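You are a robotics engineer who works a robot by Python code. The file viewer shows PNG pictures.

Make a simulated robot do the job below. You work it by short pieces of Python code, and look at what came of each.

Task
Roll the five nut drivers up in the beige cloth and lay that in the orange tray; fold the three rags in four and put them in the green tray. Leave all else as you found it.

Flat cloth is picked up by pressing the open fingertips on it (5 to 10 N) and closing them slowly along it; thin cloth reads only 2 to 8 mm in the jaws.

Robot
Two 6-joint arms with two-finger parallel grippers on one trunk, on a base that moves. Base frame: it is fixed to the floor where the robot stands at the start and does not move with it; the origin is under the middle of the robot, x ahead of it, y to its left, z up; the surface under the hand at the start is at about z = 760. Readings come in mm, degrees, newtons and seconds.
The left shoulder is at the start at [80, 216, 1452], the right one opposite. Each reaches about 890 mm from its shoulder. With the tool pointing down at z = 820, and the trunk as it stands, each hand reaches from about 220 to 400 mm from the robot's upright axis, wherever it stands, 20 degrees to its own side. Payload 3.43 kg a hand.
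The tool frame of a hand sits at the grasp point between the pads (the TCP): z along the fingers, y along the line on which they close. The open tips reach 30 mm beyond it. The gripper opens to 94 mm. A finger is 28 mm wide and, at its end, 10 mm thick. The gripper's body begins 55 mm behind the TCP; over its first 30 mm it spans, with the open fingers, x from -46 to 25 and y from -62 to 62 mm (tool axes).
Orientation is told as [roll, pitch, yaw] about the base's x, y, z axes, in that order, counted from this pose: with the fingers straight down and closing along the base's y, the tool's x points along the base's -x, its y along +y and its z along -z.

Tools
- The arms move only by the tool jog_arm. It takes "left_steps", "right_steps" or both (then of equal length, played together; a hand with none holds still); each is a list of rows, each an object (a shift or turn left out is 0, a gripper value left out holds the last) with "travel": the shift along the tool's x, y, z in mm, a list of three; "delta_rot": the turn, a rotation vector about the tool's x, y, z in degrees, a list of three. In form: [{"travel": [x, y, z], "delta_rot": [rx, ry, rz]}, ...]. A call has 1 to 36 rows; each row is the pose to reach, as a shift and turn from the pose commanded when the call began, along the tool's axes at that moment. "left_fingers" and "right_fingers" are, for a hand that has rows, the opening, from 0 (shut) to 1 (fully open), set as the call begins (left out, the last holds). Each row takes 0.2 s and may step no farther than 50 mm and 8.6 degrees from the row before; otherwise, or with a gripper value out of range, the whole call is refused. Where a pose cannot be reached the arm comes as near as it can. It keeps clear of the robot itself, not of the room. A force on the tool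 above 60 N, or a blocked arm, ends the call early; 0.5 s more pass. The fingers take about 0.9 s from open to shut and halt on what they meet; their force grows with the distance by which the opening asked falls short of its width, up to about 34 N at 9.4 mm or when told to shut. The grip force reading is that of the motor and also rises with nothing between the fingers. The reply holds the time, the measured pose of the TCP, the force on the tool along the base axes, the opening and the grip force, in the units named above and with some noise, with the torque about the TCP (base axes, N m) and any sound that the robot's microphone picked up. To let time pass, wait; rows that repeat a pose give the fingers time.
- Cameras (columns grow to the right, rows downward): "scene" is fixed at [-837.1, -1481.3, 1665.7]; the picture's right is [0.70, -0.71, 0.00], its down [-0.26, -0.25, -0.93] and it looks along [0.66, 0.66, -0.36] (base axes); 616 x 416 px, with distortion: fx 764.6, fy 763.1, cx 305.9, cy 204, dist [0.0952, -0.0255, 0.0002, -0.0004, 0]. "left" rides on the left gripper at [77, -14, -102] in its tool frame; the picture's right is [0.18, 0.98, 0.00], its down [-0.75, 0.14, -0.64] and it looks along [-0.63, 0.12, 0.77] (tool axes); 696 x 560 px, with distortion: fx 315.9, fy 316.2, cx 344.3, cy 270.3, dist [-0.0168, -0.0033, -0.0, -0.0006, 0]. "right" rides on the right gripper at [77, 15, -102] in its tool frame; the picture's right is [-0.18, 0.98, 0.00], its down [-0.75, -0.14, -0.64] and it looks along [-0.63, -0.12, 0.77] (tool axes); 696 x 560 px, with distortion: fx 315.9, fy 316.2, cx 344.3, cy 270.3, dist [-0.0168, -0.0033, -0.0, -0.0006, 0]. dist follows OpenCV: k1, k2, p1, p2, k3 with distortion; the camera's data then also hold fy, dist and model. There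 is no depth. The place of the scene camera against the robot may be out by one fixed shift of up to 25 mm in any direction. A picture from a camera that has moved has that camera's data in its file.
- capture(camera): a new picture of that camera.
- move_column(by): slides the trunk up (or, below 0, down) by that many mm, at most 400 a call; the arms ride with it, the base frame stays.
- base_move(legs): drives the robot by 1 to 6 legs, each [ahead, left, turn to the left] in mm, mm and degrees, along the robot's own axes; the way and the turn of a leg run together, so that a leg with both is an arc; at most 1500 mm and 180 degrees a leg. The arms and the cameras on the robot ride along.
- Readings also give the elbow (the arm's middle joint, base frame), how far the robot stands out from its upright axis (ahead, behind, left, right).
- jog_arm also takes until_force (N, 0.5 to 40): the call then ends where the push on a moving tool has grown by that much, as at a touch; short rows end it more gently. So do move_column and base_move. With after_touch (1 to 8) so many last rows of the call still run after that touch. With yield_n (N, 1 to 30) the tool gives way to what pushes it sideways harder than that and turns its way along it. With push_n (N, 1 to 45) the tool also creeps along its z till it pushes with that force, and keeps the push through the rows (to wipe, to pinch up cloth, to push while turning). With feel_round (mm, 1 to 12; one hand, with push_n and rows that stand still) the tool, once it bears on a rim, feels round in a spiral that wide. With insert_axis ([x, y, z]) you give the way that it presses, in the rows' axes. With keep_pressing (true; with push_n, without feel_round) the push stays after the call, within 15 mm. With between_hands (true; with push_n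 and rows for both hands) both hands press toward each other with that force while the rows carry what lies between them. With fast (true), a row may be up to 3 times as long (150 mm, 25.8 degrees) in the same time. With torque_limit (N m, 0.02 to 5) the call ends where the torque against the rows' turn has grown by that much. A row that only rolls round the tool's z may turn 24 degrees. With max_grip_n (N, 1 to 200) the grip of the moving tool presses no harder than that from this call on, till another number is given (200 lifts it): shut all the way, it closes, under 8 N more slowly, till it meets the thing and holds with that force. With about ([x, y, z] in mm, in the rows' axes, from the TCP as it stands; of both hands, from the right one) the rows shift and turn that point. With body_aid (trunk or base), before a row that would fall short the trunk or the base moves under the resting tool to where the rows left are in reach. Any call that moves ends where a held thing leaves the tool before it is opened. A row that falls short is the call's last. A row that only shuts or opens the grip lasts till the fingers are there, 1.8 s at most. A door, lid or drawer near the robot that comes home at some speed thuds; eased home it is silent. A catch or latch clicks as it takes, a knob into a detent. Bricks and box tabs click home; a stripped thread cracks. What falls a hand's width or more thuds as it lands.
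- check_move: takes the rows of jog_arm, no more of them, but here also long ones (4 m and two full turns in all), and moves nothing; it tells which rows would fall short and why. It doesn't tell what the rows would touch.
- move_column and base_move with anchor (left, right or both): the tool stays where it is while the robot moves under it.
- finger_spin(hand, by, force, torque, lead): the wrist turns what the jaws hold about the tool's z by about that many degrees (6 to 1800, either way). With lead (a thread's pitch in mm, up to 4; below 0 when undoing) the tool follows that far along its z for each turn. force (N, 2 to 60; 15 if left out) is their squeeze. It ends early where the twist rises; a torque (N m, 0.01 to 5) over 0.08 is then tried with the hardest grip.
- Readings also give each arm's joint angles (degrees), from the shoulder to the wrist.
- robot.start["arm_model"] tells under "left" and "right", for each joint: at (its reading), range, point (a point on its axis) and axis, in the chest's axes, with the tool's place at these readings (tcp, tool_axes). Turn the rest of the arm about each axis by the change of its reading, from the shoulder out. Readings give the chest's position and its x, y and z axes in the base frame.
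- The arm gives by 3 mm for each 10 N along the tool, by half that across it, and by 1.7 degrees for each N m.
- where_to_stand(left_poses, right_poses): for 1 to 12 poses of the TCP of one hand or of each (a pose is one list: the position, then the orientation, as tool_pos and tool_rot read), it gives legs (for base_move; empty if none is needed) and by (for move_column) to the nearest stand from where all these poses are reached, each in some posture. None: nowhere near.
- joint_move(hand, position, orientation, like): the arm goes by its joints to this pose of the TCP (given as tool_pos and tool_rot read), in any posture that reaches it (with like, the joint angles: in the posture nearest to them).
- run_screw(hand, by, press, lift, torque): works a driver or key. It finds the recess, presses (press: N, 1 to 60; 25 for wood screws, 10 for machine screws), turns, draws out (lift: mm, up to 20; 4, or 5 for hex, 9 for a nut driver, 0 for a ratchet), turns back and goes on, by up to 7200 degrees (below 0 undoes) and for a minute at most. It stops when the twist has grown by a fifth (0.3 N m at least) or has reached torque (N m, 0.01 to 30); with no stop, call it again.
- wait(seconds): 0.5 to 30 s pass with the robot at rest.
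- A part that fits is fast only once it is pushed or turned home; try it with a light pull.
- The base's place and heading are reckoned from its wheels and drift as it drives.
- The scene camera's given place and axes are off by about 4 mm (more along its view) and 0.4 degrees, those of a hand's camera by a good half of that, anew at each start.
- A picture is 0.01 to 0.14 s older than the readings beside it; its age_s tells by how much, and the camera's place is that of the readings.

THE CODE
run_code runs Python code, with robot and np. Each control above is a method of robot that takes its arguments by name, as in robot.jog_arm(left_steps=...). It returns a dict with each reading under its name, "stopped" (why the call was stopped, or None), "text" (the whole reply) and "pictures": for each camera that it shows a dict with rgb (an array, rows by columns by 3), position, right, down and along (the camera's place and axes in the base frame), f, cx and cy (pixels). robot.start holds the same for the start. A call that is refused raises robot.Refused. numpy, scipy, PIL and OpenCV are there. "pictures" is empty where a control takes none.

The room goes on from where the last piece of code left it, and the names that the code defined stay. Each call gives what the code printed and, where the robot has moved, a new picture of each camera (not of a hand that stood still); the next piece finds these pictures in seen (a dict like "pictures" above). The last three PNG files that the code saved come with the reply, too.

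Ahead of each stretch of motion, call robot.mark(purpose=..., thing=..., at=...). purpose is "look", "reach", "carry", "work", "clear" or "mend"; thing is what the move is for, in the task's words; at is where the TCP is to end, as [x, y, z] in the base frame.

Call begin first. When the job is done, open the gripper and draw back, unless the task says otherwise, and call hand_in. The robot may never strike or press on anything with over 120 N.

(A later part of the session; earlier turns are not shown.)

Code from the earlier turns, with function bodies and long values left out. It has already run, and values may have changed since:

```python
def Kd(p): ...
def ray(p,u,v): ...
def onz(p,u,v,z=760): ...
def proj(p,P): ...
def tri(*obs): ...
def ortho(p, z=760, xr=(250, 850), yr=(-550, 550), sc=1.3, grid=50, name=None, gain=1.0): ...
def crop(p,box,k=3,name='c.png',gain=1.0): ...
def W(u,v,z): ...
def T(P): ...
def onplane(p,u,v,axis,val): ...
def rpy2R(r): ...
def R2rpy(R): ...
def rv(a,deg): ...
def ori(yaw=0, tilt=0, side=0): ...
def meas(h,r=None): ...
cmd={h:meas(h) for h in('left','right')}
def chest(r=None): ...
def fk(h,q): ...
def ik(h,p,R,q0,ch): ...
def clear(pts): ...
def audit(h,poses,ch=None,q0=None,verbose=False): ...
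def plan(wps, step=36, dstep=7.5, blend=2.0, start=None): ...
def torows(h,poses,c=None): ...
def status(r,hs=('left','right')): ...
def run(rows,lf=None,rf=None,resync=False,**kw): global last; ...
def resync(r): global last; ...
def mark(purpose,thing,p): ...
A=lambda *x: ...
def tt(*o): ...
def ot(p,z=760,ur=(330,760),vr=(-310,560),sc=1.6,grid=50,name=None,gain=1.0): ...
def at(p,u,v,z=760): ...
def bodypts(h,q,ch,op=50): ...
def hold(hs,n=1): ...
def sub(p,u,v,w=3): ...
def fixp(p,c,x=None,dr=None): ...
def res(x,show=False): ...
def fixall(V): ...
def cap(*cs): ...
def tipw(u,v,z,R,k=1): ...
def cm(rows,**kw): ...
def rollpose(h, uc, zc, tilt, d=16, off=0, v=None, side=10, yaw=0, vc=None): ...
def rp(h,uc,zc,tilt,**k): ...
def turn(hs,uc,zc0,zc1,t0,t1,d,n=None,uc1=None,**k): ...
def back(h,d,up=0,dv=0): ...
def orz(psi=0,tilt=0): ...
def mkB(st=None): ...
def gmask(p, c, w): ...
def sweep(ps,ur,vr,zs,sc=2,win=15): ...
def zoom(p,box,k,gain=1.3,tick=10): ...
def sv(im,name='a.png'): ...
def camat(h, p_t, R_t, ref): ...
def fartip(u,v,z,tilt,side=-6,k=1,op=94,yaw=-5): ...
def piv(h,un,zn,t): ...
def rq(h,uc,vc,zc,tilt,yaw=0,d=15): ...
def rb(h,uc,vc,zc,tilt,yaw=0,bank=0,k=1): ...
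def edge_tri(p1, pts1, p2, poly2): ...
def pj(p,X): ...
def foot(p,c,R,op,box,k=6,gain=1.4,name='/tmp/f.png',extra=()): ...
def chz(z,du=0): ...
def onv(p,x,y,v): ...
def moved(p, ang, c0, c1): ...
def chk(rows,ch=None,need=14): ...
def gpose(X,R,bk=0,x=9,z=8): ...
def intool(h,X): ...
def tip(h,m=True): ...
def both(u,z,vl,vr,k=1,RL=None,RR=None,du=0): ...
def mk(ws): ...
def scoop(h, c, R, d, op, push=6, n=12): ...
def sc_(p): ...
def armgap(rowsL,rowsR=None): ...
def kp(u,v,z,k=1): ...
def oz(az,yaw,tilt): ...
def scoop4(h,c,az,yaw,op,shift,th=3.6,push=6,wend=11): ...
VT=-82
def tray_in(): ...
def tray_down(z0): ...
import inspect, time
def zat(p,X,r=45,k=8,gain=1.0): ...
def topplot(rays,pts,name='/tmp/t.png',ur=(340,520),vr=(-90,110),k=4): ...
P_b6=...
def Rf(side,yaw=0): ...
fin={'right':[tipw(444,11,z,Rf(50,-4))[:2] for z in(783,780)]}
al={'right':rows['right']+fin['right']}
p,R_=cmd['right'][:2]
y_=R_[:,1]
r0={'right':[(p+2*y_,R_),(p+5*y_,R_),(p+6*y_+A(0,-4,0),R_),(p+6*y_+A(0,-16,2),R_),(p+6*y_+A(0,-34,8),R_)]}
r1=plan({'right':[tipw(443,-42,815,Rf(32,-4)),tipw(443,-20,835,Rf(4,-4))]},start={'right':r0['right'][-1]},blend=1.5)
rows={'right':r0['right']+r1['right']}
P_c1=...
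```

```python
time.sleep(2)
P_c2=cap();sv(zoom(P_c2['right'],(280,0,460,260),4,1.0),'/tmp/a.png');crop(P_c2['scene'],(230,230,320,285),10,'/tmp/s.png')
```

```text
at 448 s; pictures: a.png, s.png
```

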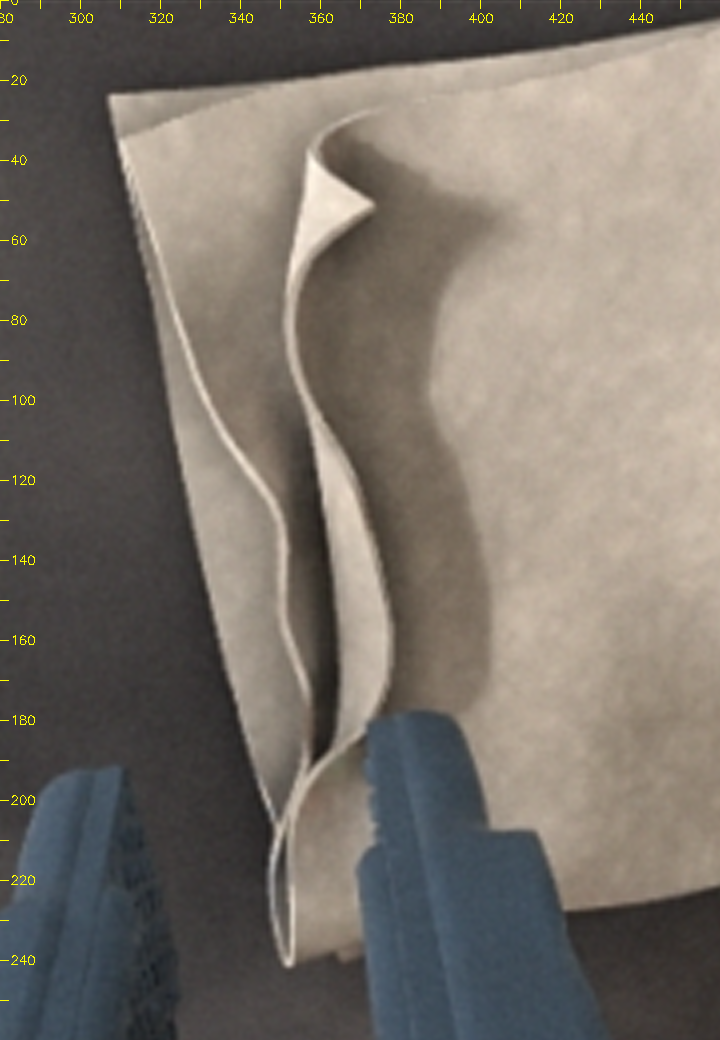

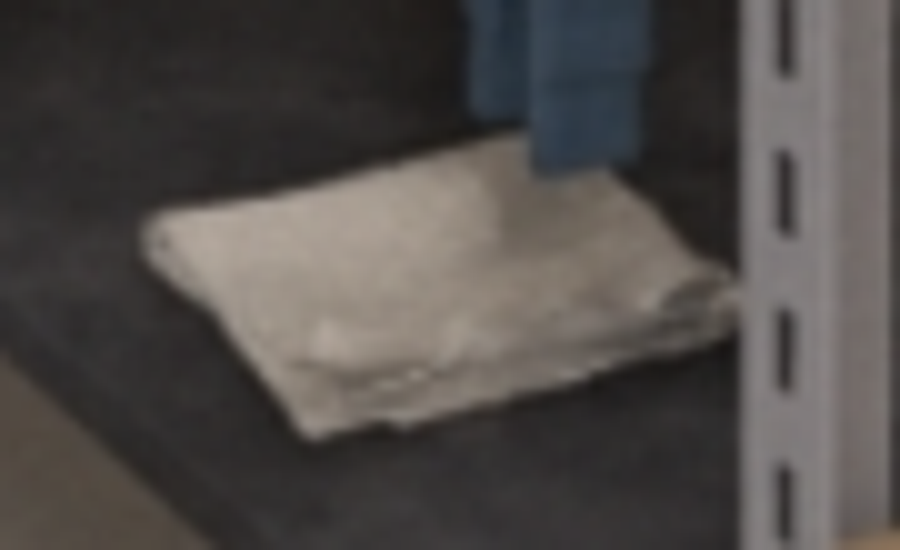

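```python
c4=A(440,-6,761);op4=51
R4=oz(86,-90,3.4)
rows=plan({'right':[tipw(c4[0],c4[1],797,R4,.6)]},blend=1)
if chk(rows) and cm(rows):
    mark('reach','white rag, free end of the packet',(c4[0],c4[1],791))
    run(rows,rf=op4)
    P_c3=cap('right');foot(P_c3['right'],c4,R4,op4,(250,40,450,280),k=3,gain=1.0,name='/tmp/f.png')
```

```text
right rows 3 ikerr 0.0 limit margin(deg,joint,row) ((7.6), 5, 0) maxdq 3 {'shelf': 41, 'gtray': 57} qend [ -14.3   14.     0.    89.6    3.3 -102.5   18.8]
every row is in reach
t 448.8 stopped: None
  right tcp [439.4  -9.7 826.2] dcmd [-0.5 -1.9 -0.7] dang 0.3 F [ 0.2 -2.5  0.4] w 50.8 gf 0.1
  | right joints allow a turn about the tool's z of: [150.0, -190.0] / stops so far: 1, the hardest at 110 N
at 449 s; pictures: scene, right, f.png
```

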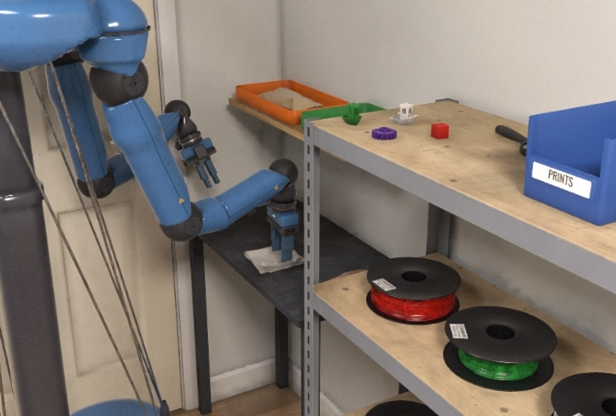

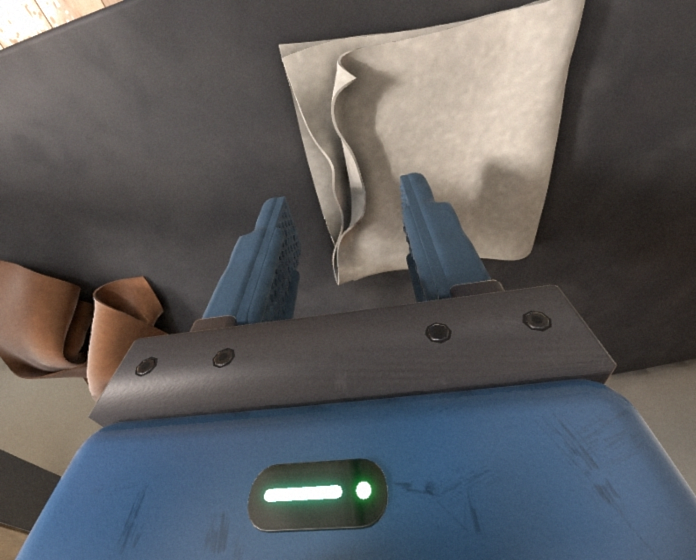

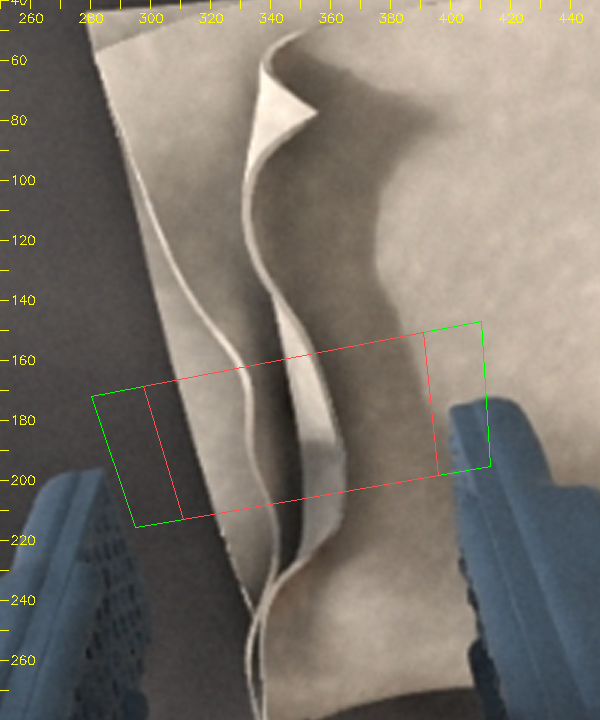

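```python
scoop4('right',c4,86,-90,op4,19.5,th=3.8,push=6,wend=11)
P_c4=cap('right');crop(P_c4['right'],(220,20,480,320),3,'/tmp/c.png')
print(tip('right'))
```

```text
t 449.9 stopped: None
  right tcp [439.2  -9.9 806.4] dcmd [-0.7 -2.  -1.5] dang 0.4 F [ 0.6 -0.5  0.4] w 50.8 gf 0.0
  | right joints allow a turn about the tool's z of: [150.0, -190.0] / stops so far: 1, the hardest at 110 N
t 450.9 stopped: None
  right tcp [439.3  -9.5 792.3] dcmd [-0.5 -1.7 -1.1] dang 0.4 F [ 1.7 -0.5  0.8] w 50.8 gf 0.0
  | right joints allow a turn about the tool's z of: [150.0, -190.0] / stops so far: 1, the hardest at 110 N
t 451.8 stopped: None
  right tcp [439.3  -9.4 791.3] dcmd [-0.6 -1.6 -2.1] dang 0.4 F [-0.8 -0.6  6.4] w 50.8 gf 0.1
  | right joints allow a turn about the tool's z of: [150.0, -190.0] / stops so far: 1, the hardest at 110 N
t 455.8 stopped: None
  right tcp [440.5   5.6 791.9] dcmd [0.2 0.  1.2] dang 0.2 F [-0.3 -1.   5.6] w 6.4 gf 10.8
  | right joints allow a turn about the tool's z of: [150.0, -190.0] / stops so far: 1, the hardest at 110 N
[441.   11.8 762.5]
at 456 s; pictures: scene, right, c.png
```

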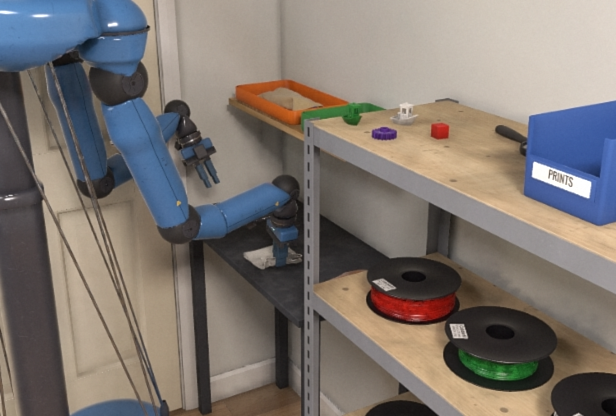

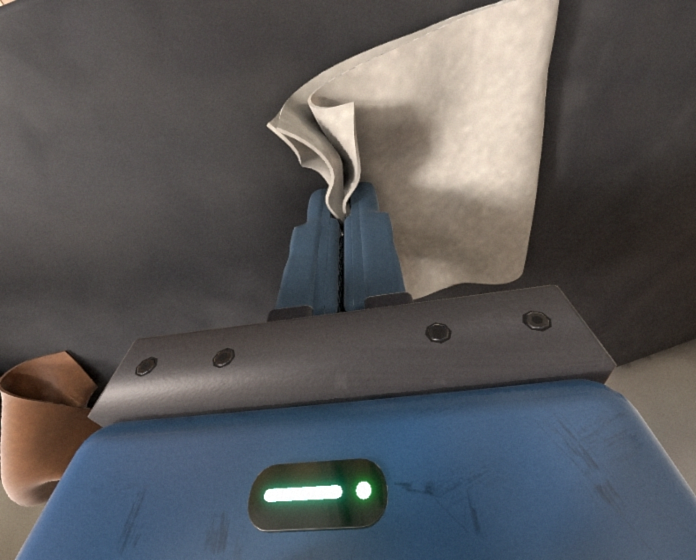

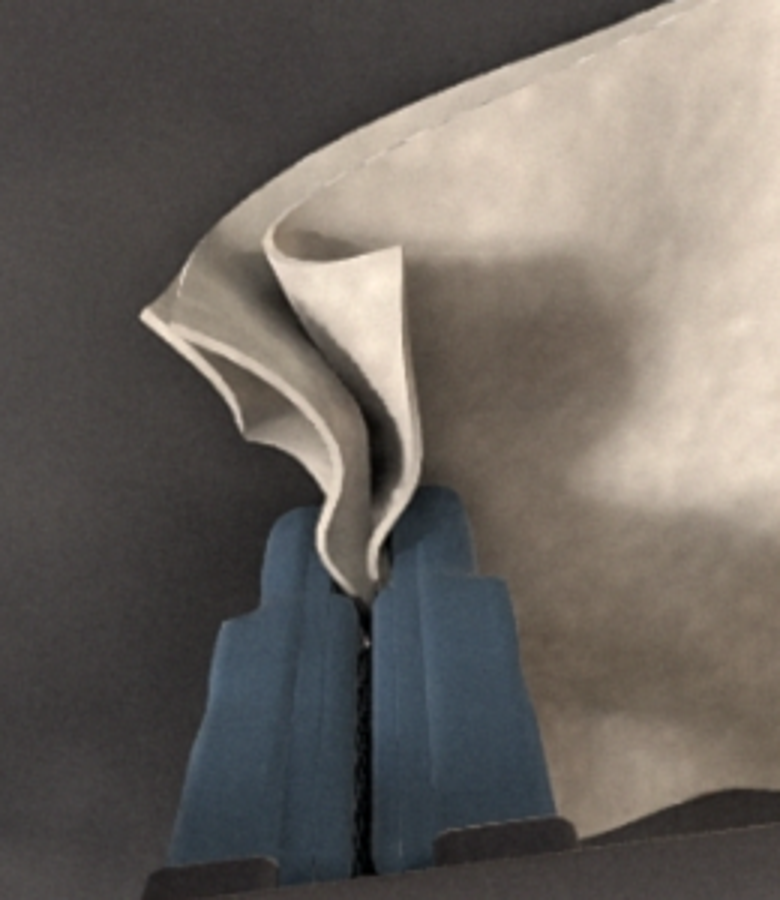

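```python
rows=plan({'right':[tipw(441,18,790,oz(86,-90,8),.5),tipw(440,30,845,ori(-25,10,6),.7),tipw(436,-20,897,ori(-90,30,0))]},blend=2)
ok=chk(rows,need=-3) and cm(rows)
q=audit('right',rows['right'])
for dz in (40,80,120,171):
    audit('right',[(rows['right'][-1][0]+A(0,0,dz),rows['right'][-1][1])],chz(1335+dz),q)
    audit('left',[(cmd['left'][0]+A(0,0,dz),cmd['left'][1])],chz(1335+dz))
if ok:
    mark('carry','folded white rag, to the green tray',(588,VT,1185))
    run(rows,rf=0,max_grip_n=16)
    P_c5=cap();crop(P_c5['scene'],(200,160,330,290),6,'/tmp/s.png')
```

```text
right rows 17 ikerr 0.0 limit margin(deg,joint,row) ((14.2), 5, 6) maxdq 7 {} qend [-19.4  -0.7   0.  120.8  -9.5 -91.5 106.5]
every row is in reach
right rows 17 ikerr 0.0 limit margin(deg,joint,row) (np.float64(14.2), 5, 6) maxdq 7 {} qend [-19.4  -0.7   0.  120.8  -9.5 -91.5 106.5]
right rows 1 ikerr 0.0 limit margin(deg,joint,row) (np.float64(23.4), 5, 0) maxdq 0 {} qend [-19.4  -0.6   0.  120.9  -9.5 -91.6 106.5]
left rows 1 ikerr 0.0 limit margin(deg,joint,row) (np.float64(6.1), 5, 0) maxdq 0 {'lwall': 58, 'handle': 42} qend [  19.4    1.9    0.   118.9   26.1 -108.9 -101.4]
right rows 1 ikerr 0.0 limit margin(deg,joint,row) (np.float64(23.4), 5, 0) maxdq 0 {} qend [-19.4  -0.6   0.  120.9  -9.5 -91.6 106.5]
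left rows 1 ikerr 0.0 limit margin(deg,joint,row) (np.float64(6.1), 5, 0) maxdq 0 {'lwall': 58, 'handle': 42} qend [  19.4    1.9    0.   118.9   26.1 -108.9 -101.4]
right rows 1 ikerr 0.0 limit margin(deg,joint,row) (np.float64(23.4), 5, 0) maxdq 0 {} qend [-19.4  -0.6   0.  120.9  -9.5 -91.6 106.5]
left rows 1 ikerr 0.0 limit margin(deg,joint,row) (np.float64(6.1), 5, 0) maxdq 0 {'lwall': 58, 'handle': 53} qend [  19.4    1.9    0.   118.9   26.1 -108.9 -101.4]
right rows 1 ikerr 0.0 limit margin(deg,joint,row) (np.float64(23.4), 5, 0) maxdq 0 {} qend [-19.4  -0.6   0.  120.9  -9.5 -91.6 106.5]
left rows 1 ikerr 0.0 limit margin(deg,joint,row) (np.float64(6.1), 5, 0) maxdq 0 {'lwall': 58} qend [  19.4    1.9    0.   118.9   26.1 -108.9 -101.4]
t 459.5 stopped: None
  right tcp [420.9 -20.  920.4] dcmd [-0.1 -0.  -2.6] dang 0.1 F [-0.5 -0.1 -1.1] w 4.6 gf 15.5
  | right joints allow a turn about the tool's z of: [60.0, -270.0] / stops so far: 1, the hardest at 110 N
at 460 s; pictures: scene, right, s.png
```

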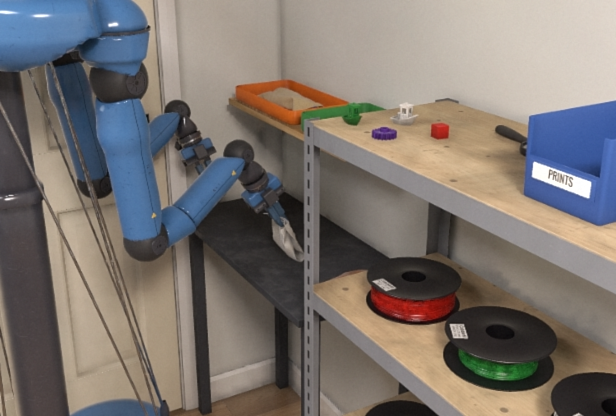

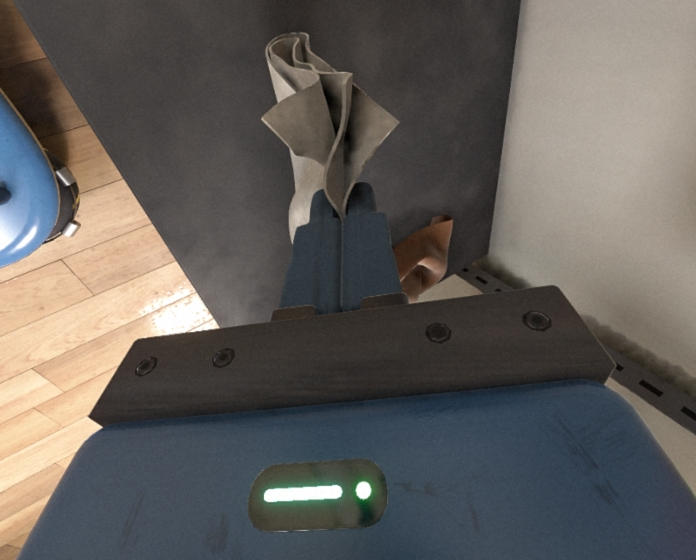

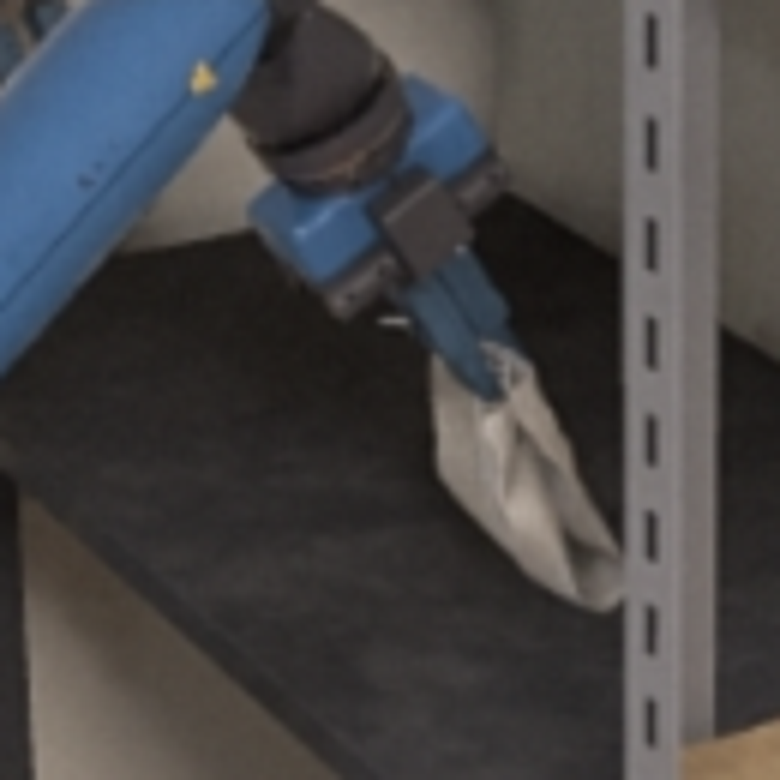

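```python
r=robot.move_column(by=170);resync(r)
VT=-79
rows=plan(tray_in(),blend=2.5)
if chk(rows) and cm(rows) and r['right_grip_width']>3:
    run(rows)
    P_c6=cap();crop(P_c6['scene'],(230,0,420,150),4.5,'/tmp/s.png')
```

```text
t 462.4 stopped: None
  left tcp [ 392.8  345.8 1090.5] dcmd [0. 0. 0.] dang 0.0 F [ 0.3 -0.2  2. ] w 16.8 gf 0.1
  right tcp [ 420.7  -20.1 1089.7] dcmd [0. 0. 0.] dang 0.0 F [ 0.  -1.2 -0.2] w 4.6 gf 14.9
  | stops so far: 1, the hardest at 110 N
  base [-64.4  88. ] -15.3 chest [ -67.5   89.  1504.8]
right rows 16 ikerr 0.0 limit margin(deg,joint,row) ((0.5), 5, 8) maxdq 7 {} qend [  -5.9   36.7    0.    99.9   -3.1 -103.8   94. ]
every row is in reach
t 466.1 stopped: None
  right tcp [ 612.4  -80.3 1270. ] dcmd [ 0.7 -1.3 -0.2] dang 0.2 F [ 1.4 -1.   0.9] w 4.6 gf 15.1
  | right joints allow a turn about the tool's z of: [70.0, -260.0] / stops so far: 1, the hardest at 110 N
at 466 s; pictures: scene, right, left, s.png
```

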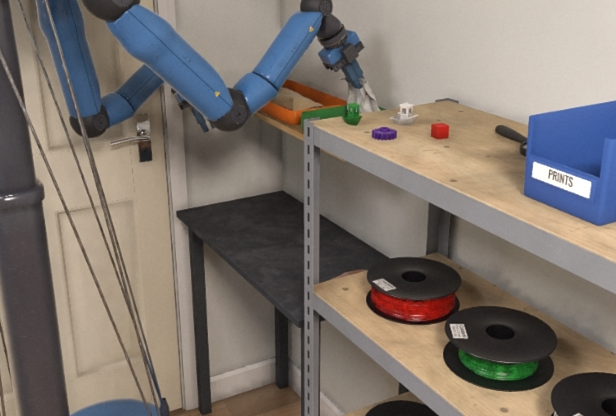

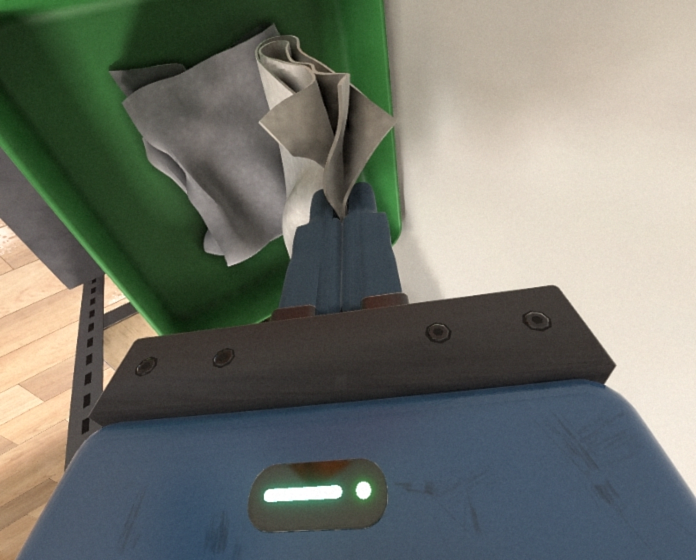

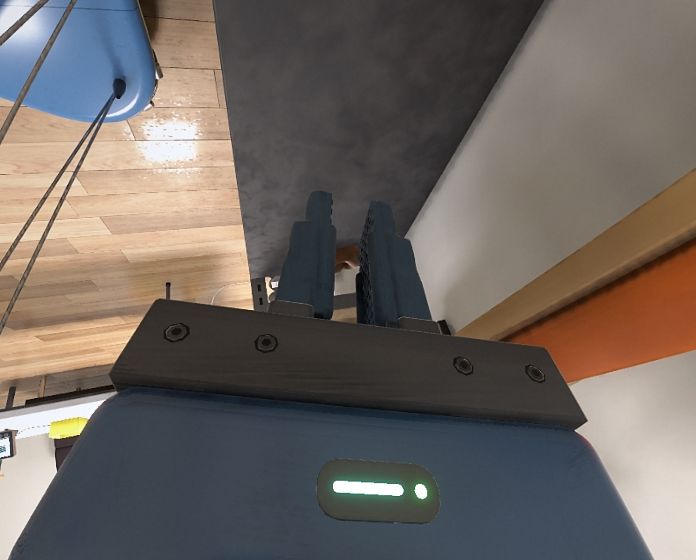

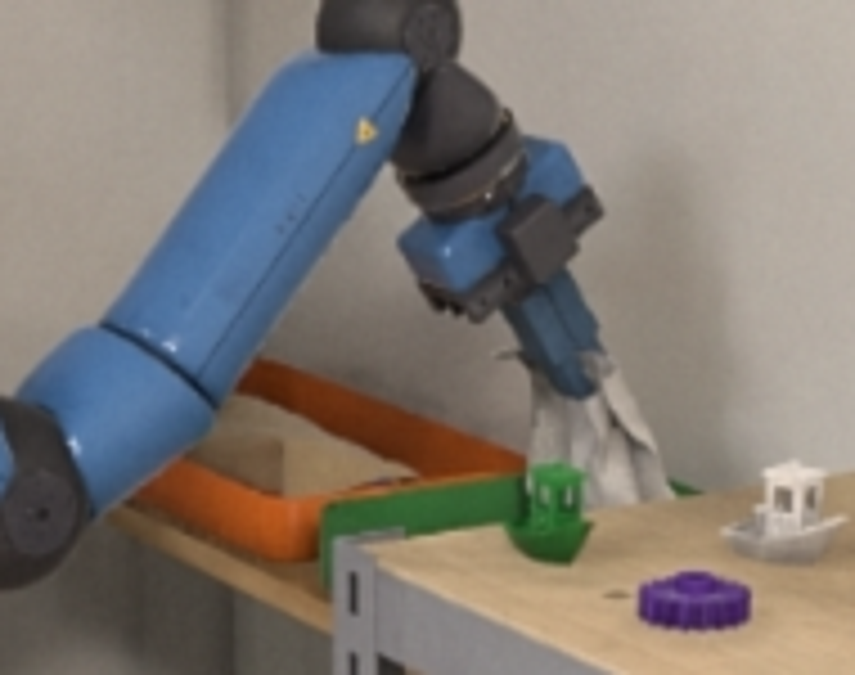

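```python
path=[(640,1243,33),(652,1238,33),(656,1229,33),(650,1217,32),(637,1200,31),(621,1183,30),(607,1168,29),(598,1158,27),(593,1151,26)]
rows={'right':[tipw(u,VT,z,ori(-90,t,0))[:2] for u,z,t in path]}
if chk(rows,need=5) and cm(rows):
    run({'right':rows['right'][:6]})
    run({'right':rows['right'][6:]},until_force=7)
    P_c7=cap('right')
```

```text
right rows 9 ikerr 0.0 limit margin(deg,joint,row) ((13.0), 5, 0) maxdq 3 {'gtray': 37} qend [  -6.    28.2    0.    98.3   -2.5 -100.6   94.7]
every row is in reach
t 468.1 stopped: None
  right tcp [ 606.7  -79.9 1209. ] dcmd [ 0.7 -0.9  0. ] dang 0.5 F [-0.  -2.6  0. ] w 4.6 gf 14.5
  | right joints allow a turn about the tool's z of: [70.0, -260.0] / stops so far: 1, the hardest at 110 N
t 470.2 stopped: None
  right tcp [ 580.1  -79.5 1178. ] dcmd [ 0.3 -0.5  0. ] dang 0.2 F [ 1.3 -1.8  1.4] w 4.6 gf 15.3
  | right joints allow a turn about the tool's z of: [70.0, -260.0] / stops so far: 1, the hardest at 110 N
at 470 s; pictures: scene, right
```

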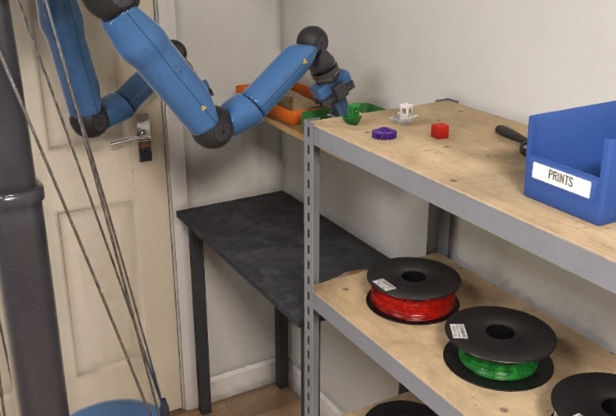

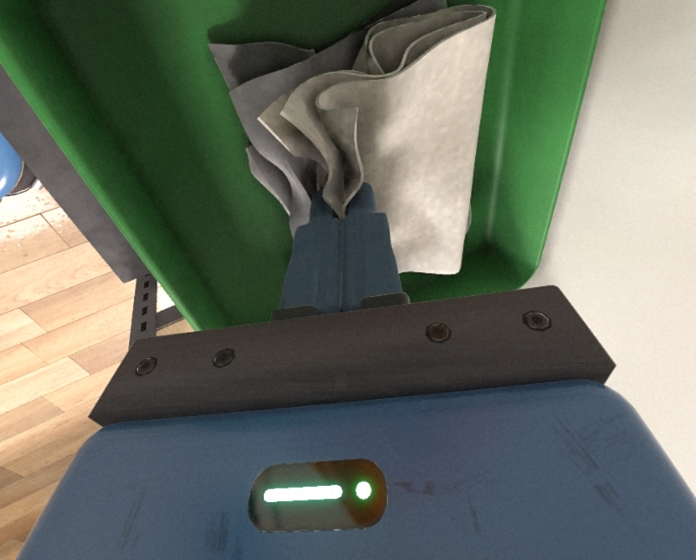

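```python
R_=ori(-90,26,0)
rel={'right':[tipw(u,VT,z,R_)[:2] for u,z in[(590,1151),(585,1152),(580,1153),(576,1155),(574,1158)]]}
up=plan({'right':[tipw(570,VT,1185,ori(-90,28,0),.6),tipw(575,VT,1250,ori(-90,36,0))]},blend=1.5,start={'right':rel['right'][-1]})
rows={'right':rel['right']+up['right']}
if chk(rows,need=5) and cm(rows):
    mark('clear','white rag in the green tray',(558,VT,1274))
    run(rows,rf=32,max_grip_n=200)
    P_c8=cap('right')
    ot(P_c8['right'],z=1142,ur=(500,740),vr=(-200,50),sc=3.5,grid=25,name='/tmp/o.png',gain=1.0)
```

```text
right rows 10 ikerr 0.0 limit margin(deg,joint,row) ((7.4), 5, 9) maxdq 3 {'gtray': 37} qend [  -6.7   29.3    0.   114.2   -3.9 -107.6   94. ]
every row is in reach
t 472.6 stopped: None
  right tcp [ 557.3  -80.1 1274.7] dcmd [-0.  -1.1  0.4] dang 0.4 F [-0.2 -0.6  0.3] w 31.6 gf 0.1
  | right joints allow a turn about the tool's z of: [70.0, -260.0] / stops so far: 1, the hardest at 110 N
at 473 s; pictures: scene, right, o.png
```

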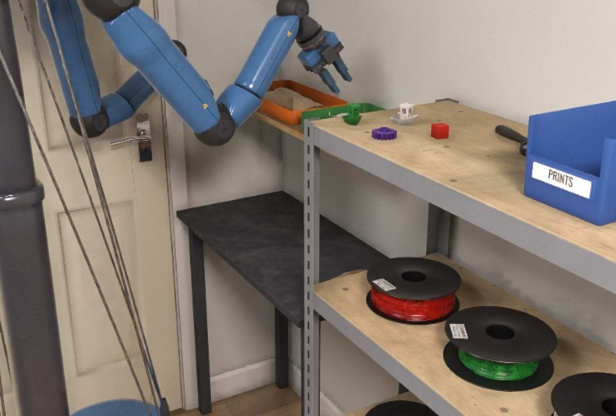

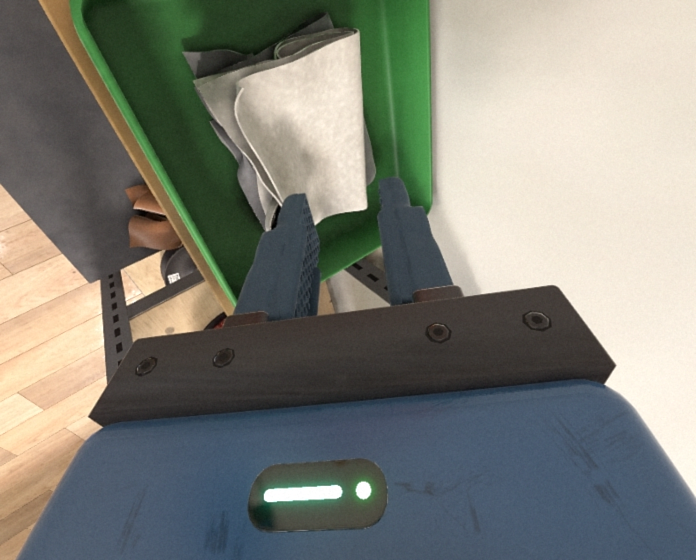

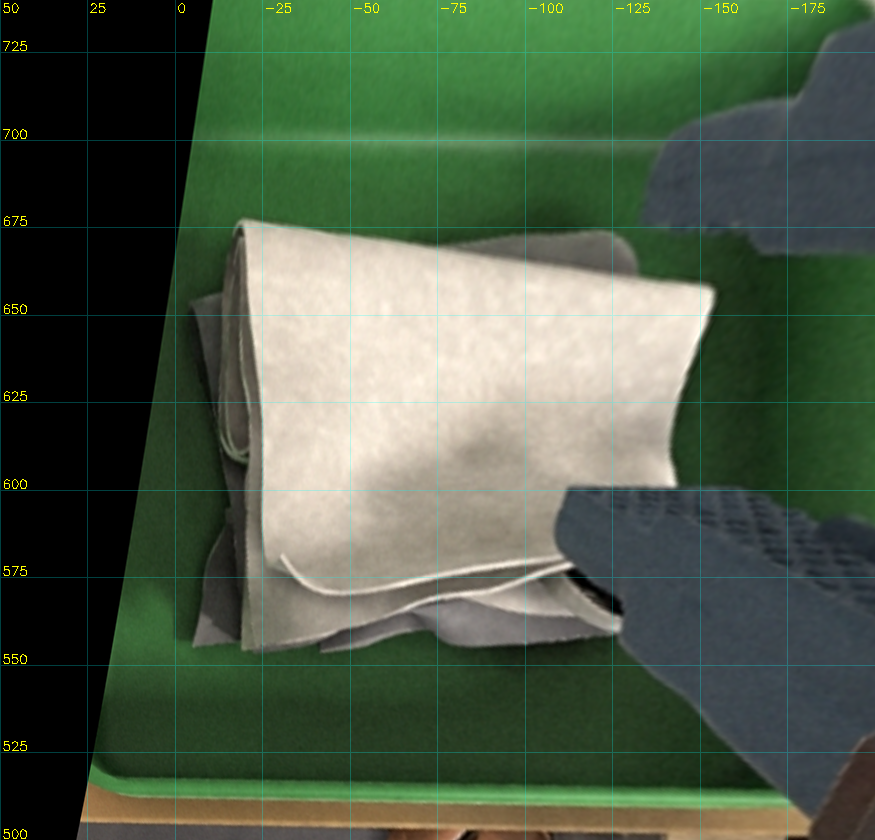

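```python
P_c9=cap('right')
sv(zoom(P_c9['right'],(170,0,390,130),5,1.2),'/tmp/a.png')
sv(zoom(P_c7['right'],(240,0,510,160),4,1.2),'/tmp/b.png')
sv(zoom(P_c6['right'],(240,20,410,180),5,1.2),'/tmp/c.png')
```

```text
at 473 s; pictures: a.png, b.png, c.png
```

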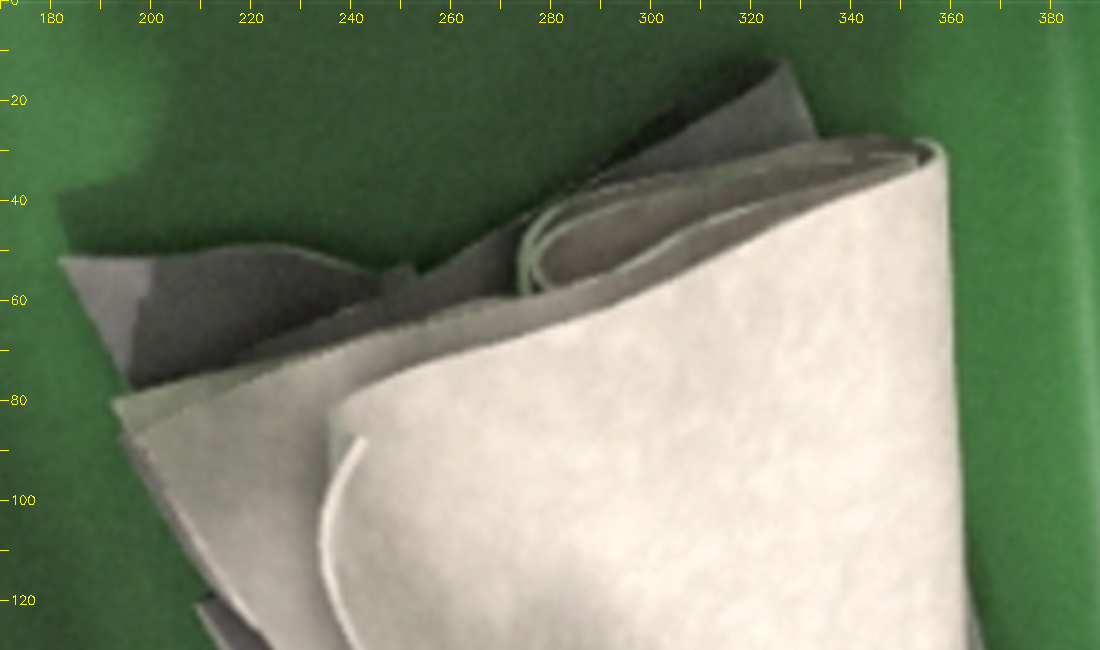

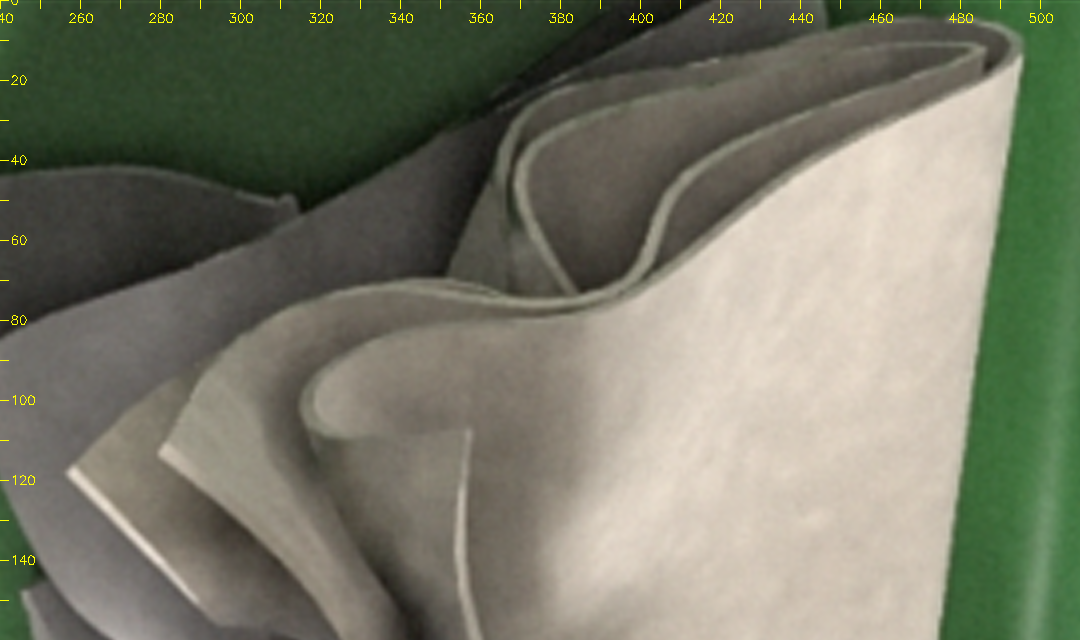

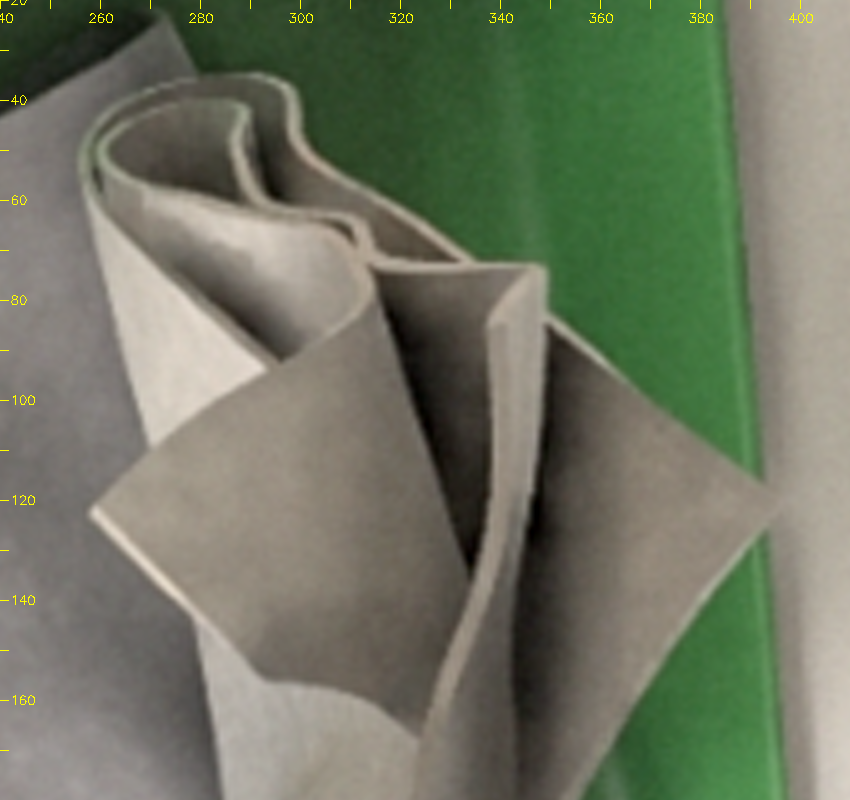

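```python
sv(zoom(P_c1['right'],(10,190,240,360),4,1.6),'/tmp/a.png')
sv(zoom(P_b6['right'],(0,150,200,310),5,1.6),'/tmp/b.png')
sv(zoom(P_c3['right'],(0,240,190,410),5,1.6),'/tmp/c.png')
```

```text
at 473 s; pictures: a.png, b.png, c.png
```

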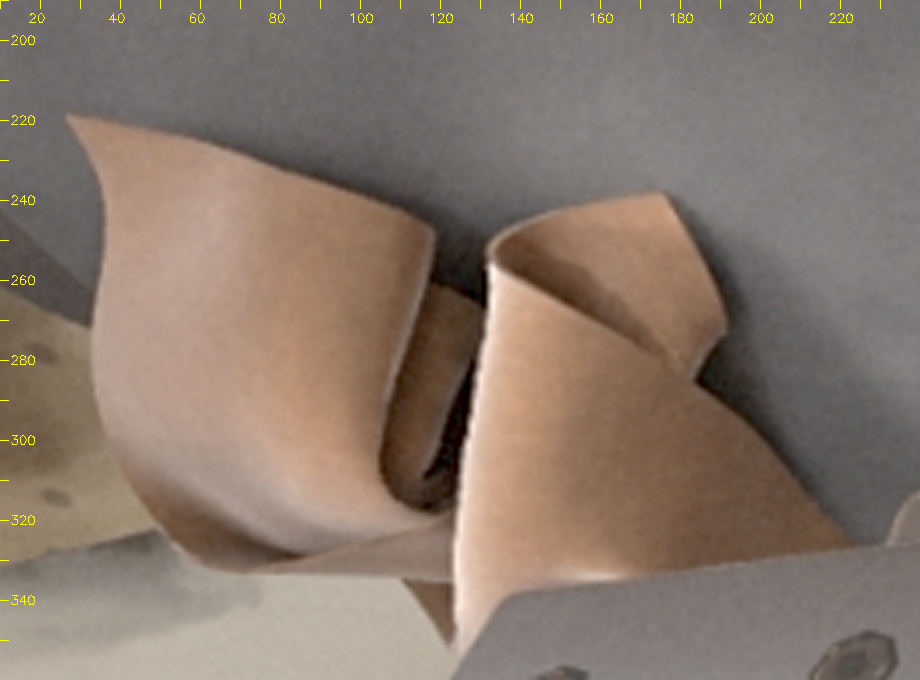

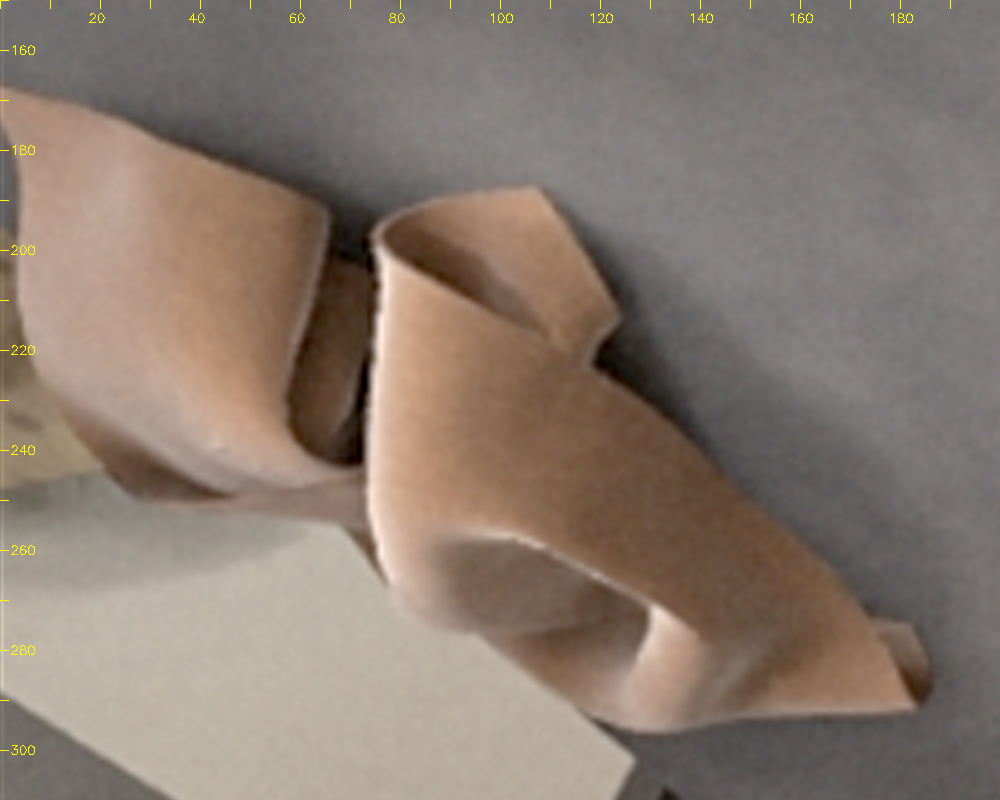

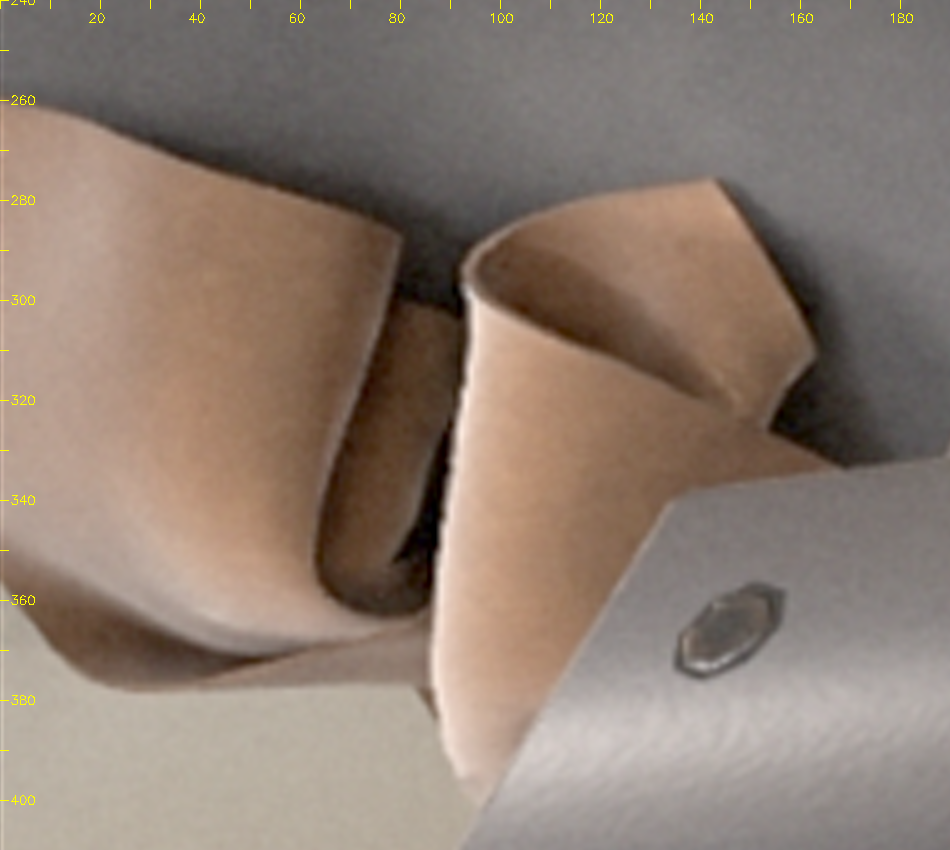

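```python
c1,b6,c3=P_c1['right'],P_b6['right'],P_c3['right']
for n,a,b,c in [('A',(176,238.3),(108,187.4),(143,276)),('kink',(191,273),(124,214),(163,311)),('loop',(132,254),(75,198),(93,294)),('pleat',(118.5,248),(65.6,193),(80.5,287)),('cross',(183,285),(118,223),(153,326))]:
    print(n,tt((c1,*a),(b6,*b),(c3,*c)))
print('B',at(c1,27,219,761),at(c1,27,219,775))
print('hem A-loop');
for X,e in edge_tri(c1,[(165,239),(155,240.5),(145,243),(137,247)],b6,[(108,187.4),(98,188),(88,190),(80,193),(75,198)]): print(X,e)
print('top hem')
for X,e in edge_tri(c1,[(140,260),(150,266),(165,274),(183,285),(200,299),(215,320)],b6,[(75,198),(78,201),(90,207),(105,215),(118,223),(133,233),(147,249),(165,265),(175,277),(183,292)]): print(X,e)
ot(c1,z=765,ur=(380,620),vr=(-310,-100),sc=4,grid=25,name='/tmp/o.png',gain=1.5)
```

```text
A (array([ 465.2, -158. ,  758.6]), [0.8, 0.7, 0.2])
kink (array([ 498.9, -165.9,  758.8]), [0.5, 0.5, 0.4])
loop (array([ 463.2, -189.9,  768.7]), [0.7, 0.5, 0.6])
pleat (array([ 459.7, -202.8,  760.9]), [0.2, 0.7, 0.7])
cross (array([ 501.5, -170.9,  769.6]), [0.1, 0.1, 0.2])
B [ 419.2 -245.9  761. ] [ 415.6 -229.9  775. ]
hem A-loop
[ 467.1 -171.3  751.8] 0.0
[ 461.7 -172.   761.3] 0.0
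[ 447.7 -155.8  791.2] 0.0
[ 463.3 -189.2  760.5] 0.3
top hem
[ 467.5 -183.3  773.6] 0.2
[ 478.1 -185.4  767.5] 0.0
[ 488.9 -179.9  766.9] 0.0
[ 503.5 -173.2  767. ] 0.2
[ 526.4 -173.2  761.3] 0.3
[ 557.6 -177.2  758.2] 0.2
at 473 s; pictures: o.png
```

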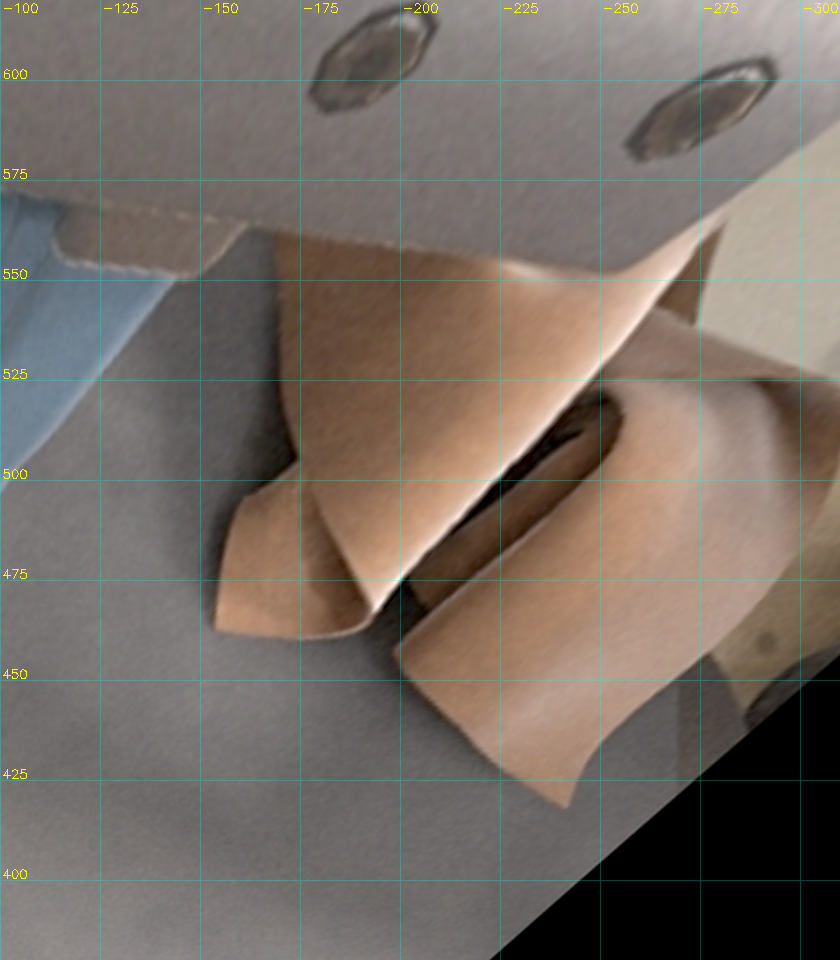

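```python
Cb=A(464,-156,761);azb=-52;db=A(np.cos(np.radians(azb)),np.sin(np.radians(azb)),0)
opb=34;cb=Cb+db*(22-opb/2);print(cb)
r1=plan({'right':[tipw(470,-82,1262,ori(-85,42,0)),tipw(425,-92,1185,ori(-52,36,0)),tipw(428,-125,960,ori(25,10,0))]},blend=2.5)
ok=chk(r1) and cm(r1)
q=audit('right',r1['right'])
st={'right':(r1['right'][-1][0]-A(0,0,105),r1['right'][-1][1])}
Rb=oz(azb,90,2.3)
r2=plan({'right':[tipw(cb[0]-3,cb[1]+2,797,Rb,.7)]},start=st,blend=1.5)
audit('right',r2['right']+[tipw(cb[0]+10,cb[1]-13,760,Rb)[:2]],chz(1400),q)
if ok:
    mark('reach','brown rag, near corner',(cb[0],cb[1],792))
    r=run(r1,rf=opb)
    if not r['stopped']:
        r=robot.move_column(by=-105);resync(r)
        P_d0=cap('right')
        r2=plan({'right':[tipw(cb[0]-3,cb[1]+2,797,Rb,.7)]},blend=1.5)
        if chk(r2) and cm(r2):
            run(r2)
            P_d1=cap('right')
            foot(P_d1['right'],cb,Rb,opb,(220,90,440,290),k=4,gain=1.4,extra=[Cb])
```

```text
[ 467.1 -159.9  761. ]
right rows 21 ikerr 0.0 limit margin(deg,joint,row) ((3.2), 5, 3) maxdq 8 {'shelf': 41, 'gtray': 49, 'gR': 56} qend [ -0.6   3.6   0.  101.3  -0.1 -94.9 -24.7]
every row is in reach
right rows 21 ikerr 0.0 limit margin(deg,joint,row) (np.float64(3.2), 5, 3) maxdq 8 {'shelf': 41, 'gtray': 49, 'gR': 56} qend [ -0.6   3.6   0.  101.3  -0.1 -94.9 -24.7]
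right rows 6 ikerr 0.0 limit margin(deg,joint,row) (np.float64(20.4), 5, 0) maxdq 12 {'shelf': 48} qend [  4.5  18.6   0.   64.8  -1.7 -81.8 -42.6]
t 477.1 stopped: None
  right tcp [ 421.9 -123.9  989.9] dcmd [-0.8  1.1  0.4] dang 0.4 F [ 0.9 -1.3  1.4] w 34.8 gf 0.2
  | right joints allow a turn about the tool's z of: [190.0, -140.0] / stops so far: 1, the hardest at 110 N
t 478.9 stopped: None
  left tcp [392.9 345.8 986.6] dcmd [0. 0. 0.] dang 0.0 F [-0.1  1.5  1.7] w 16.8 gf 0.0
  right tcp [ 422.3 -124.6  885.9] dcmd [0. 0. 0.] dang 0.0 F [ 1.7 -1.1  0.5] w 34.8 gf 0.0
  | stops so far: 1, the hardest at 110 N
  base [-64.4  88. ] -15.3 chest [ -67.7   89.1 1400.4]
right rows 5 ikerr 0.0 limit margin(deg,joint,row) ((20.1), 5, 0) maxdq 7 {'shelf': 48} qend [  2.8  15.    0.   76.6  -1.7 -90.1 -41.1]
every row is in reach
t 480.3 stopped: None
  right tcp [ 463.  -157.   826.8] dcmd [-0.3 -0.  -0.2] dang 0.4 F [1.  0.4 0.7] w 34.8 gf 0.0
  | right joints allow a turn about the tool's z of: [210.0, -130.0] / stops so far: 1, the hardest at 110 N
at 480 s; pictures: scene, right, left, f.png
```

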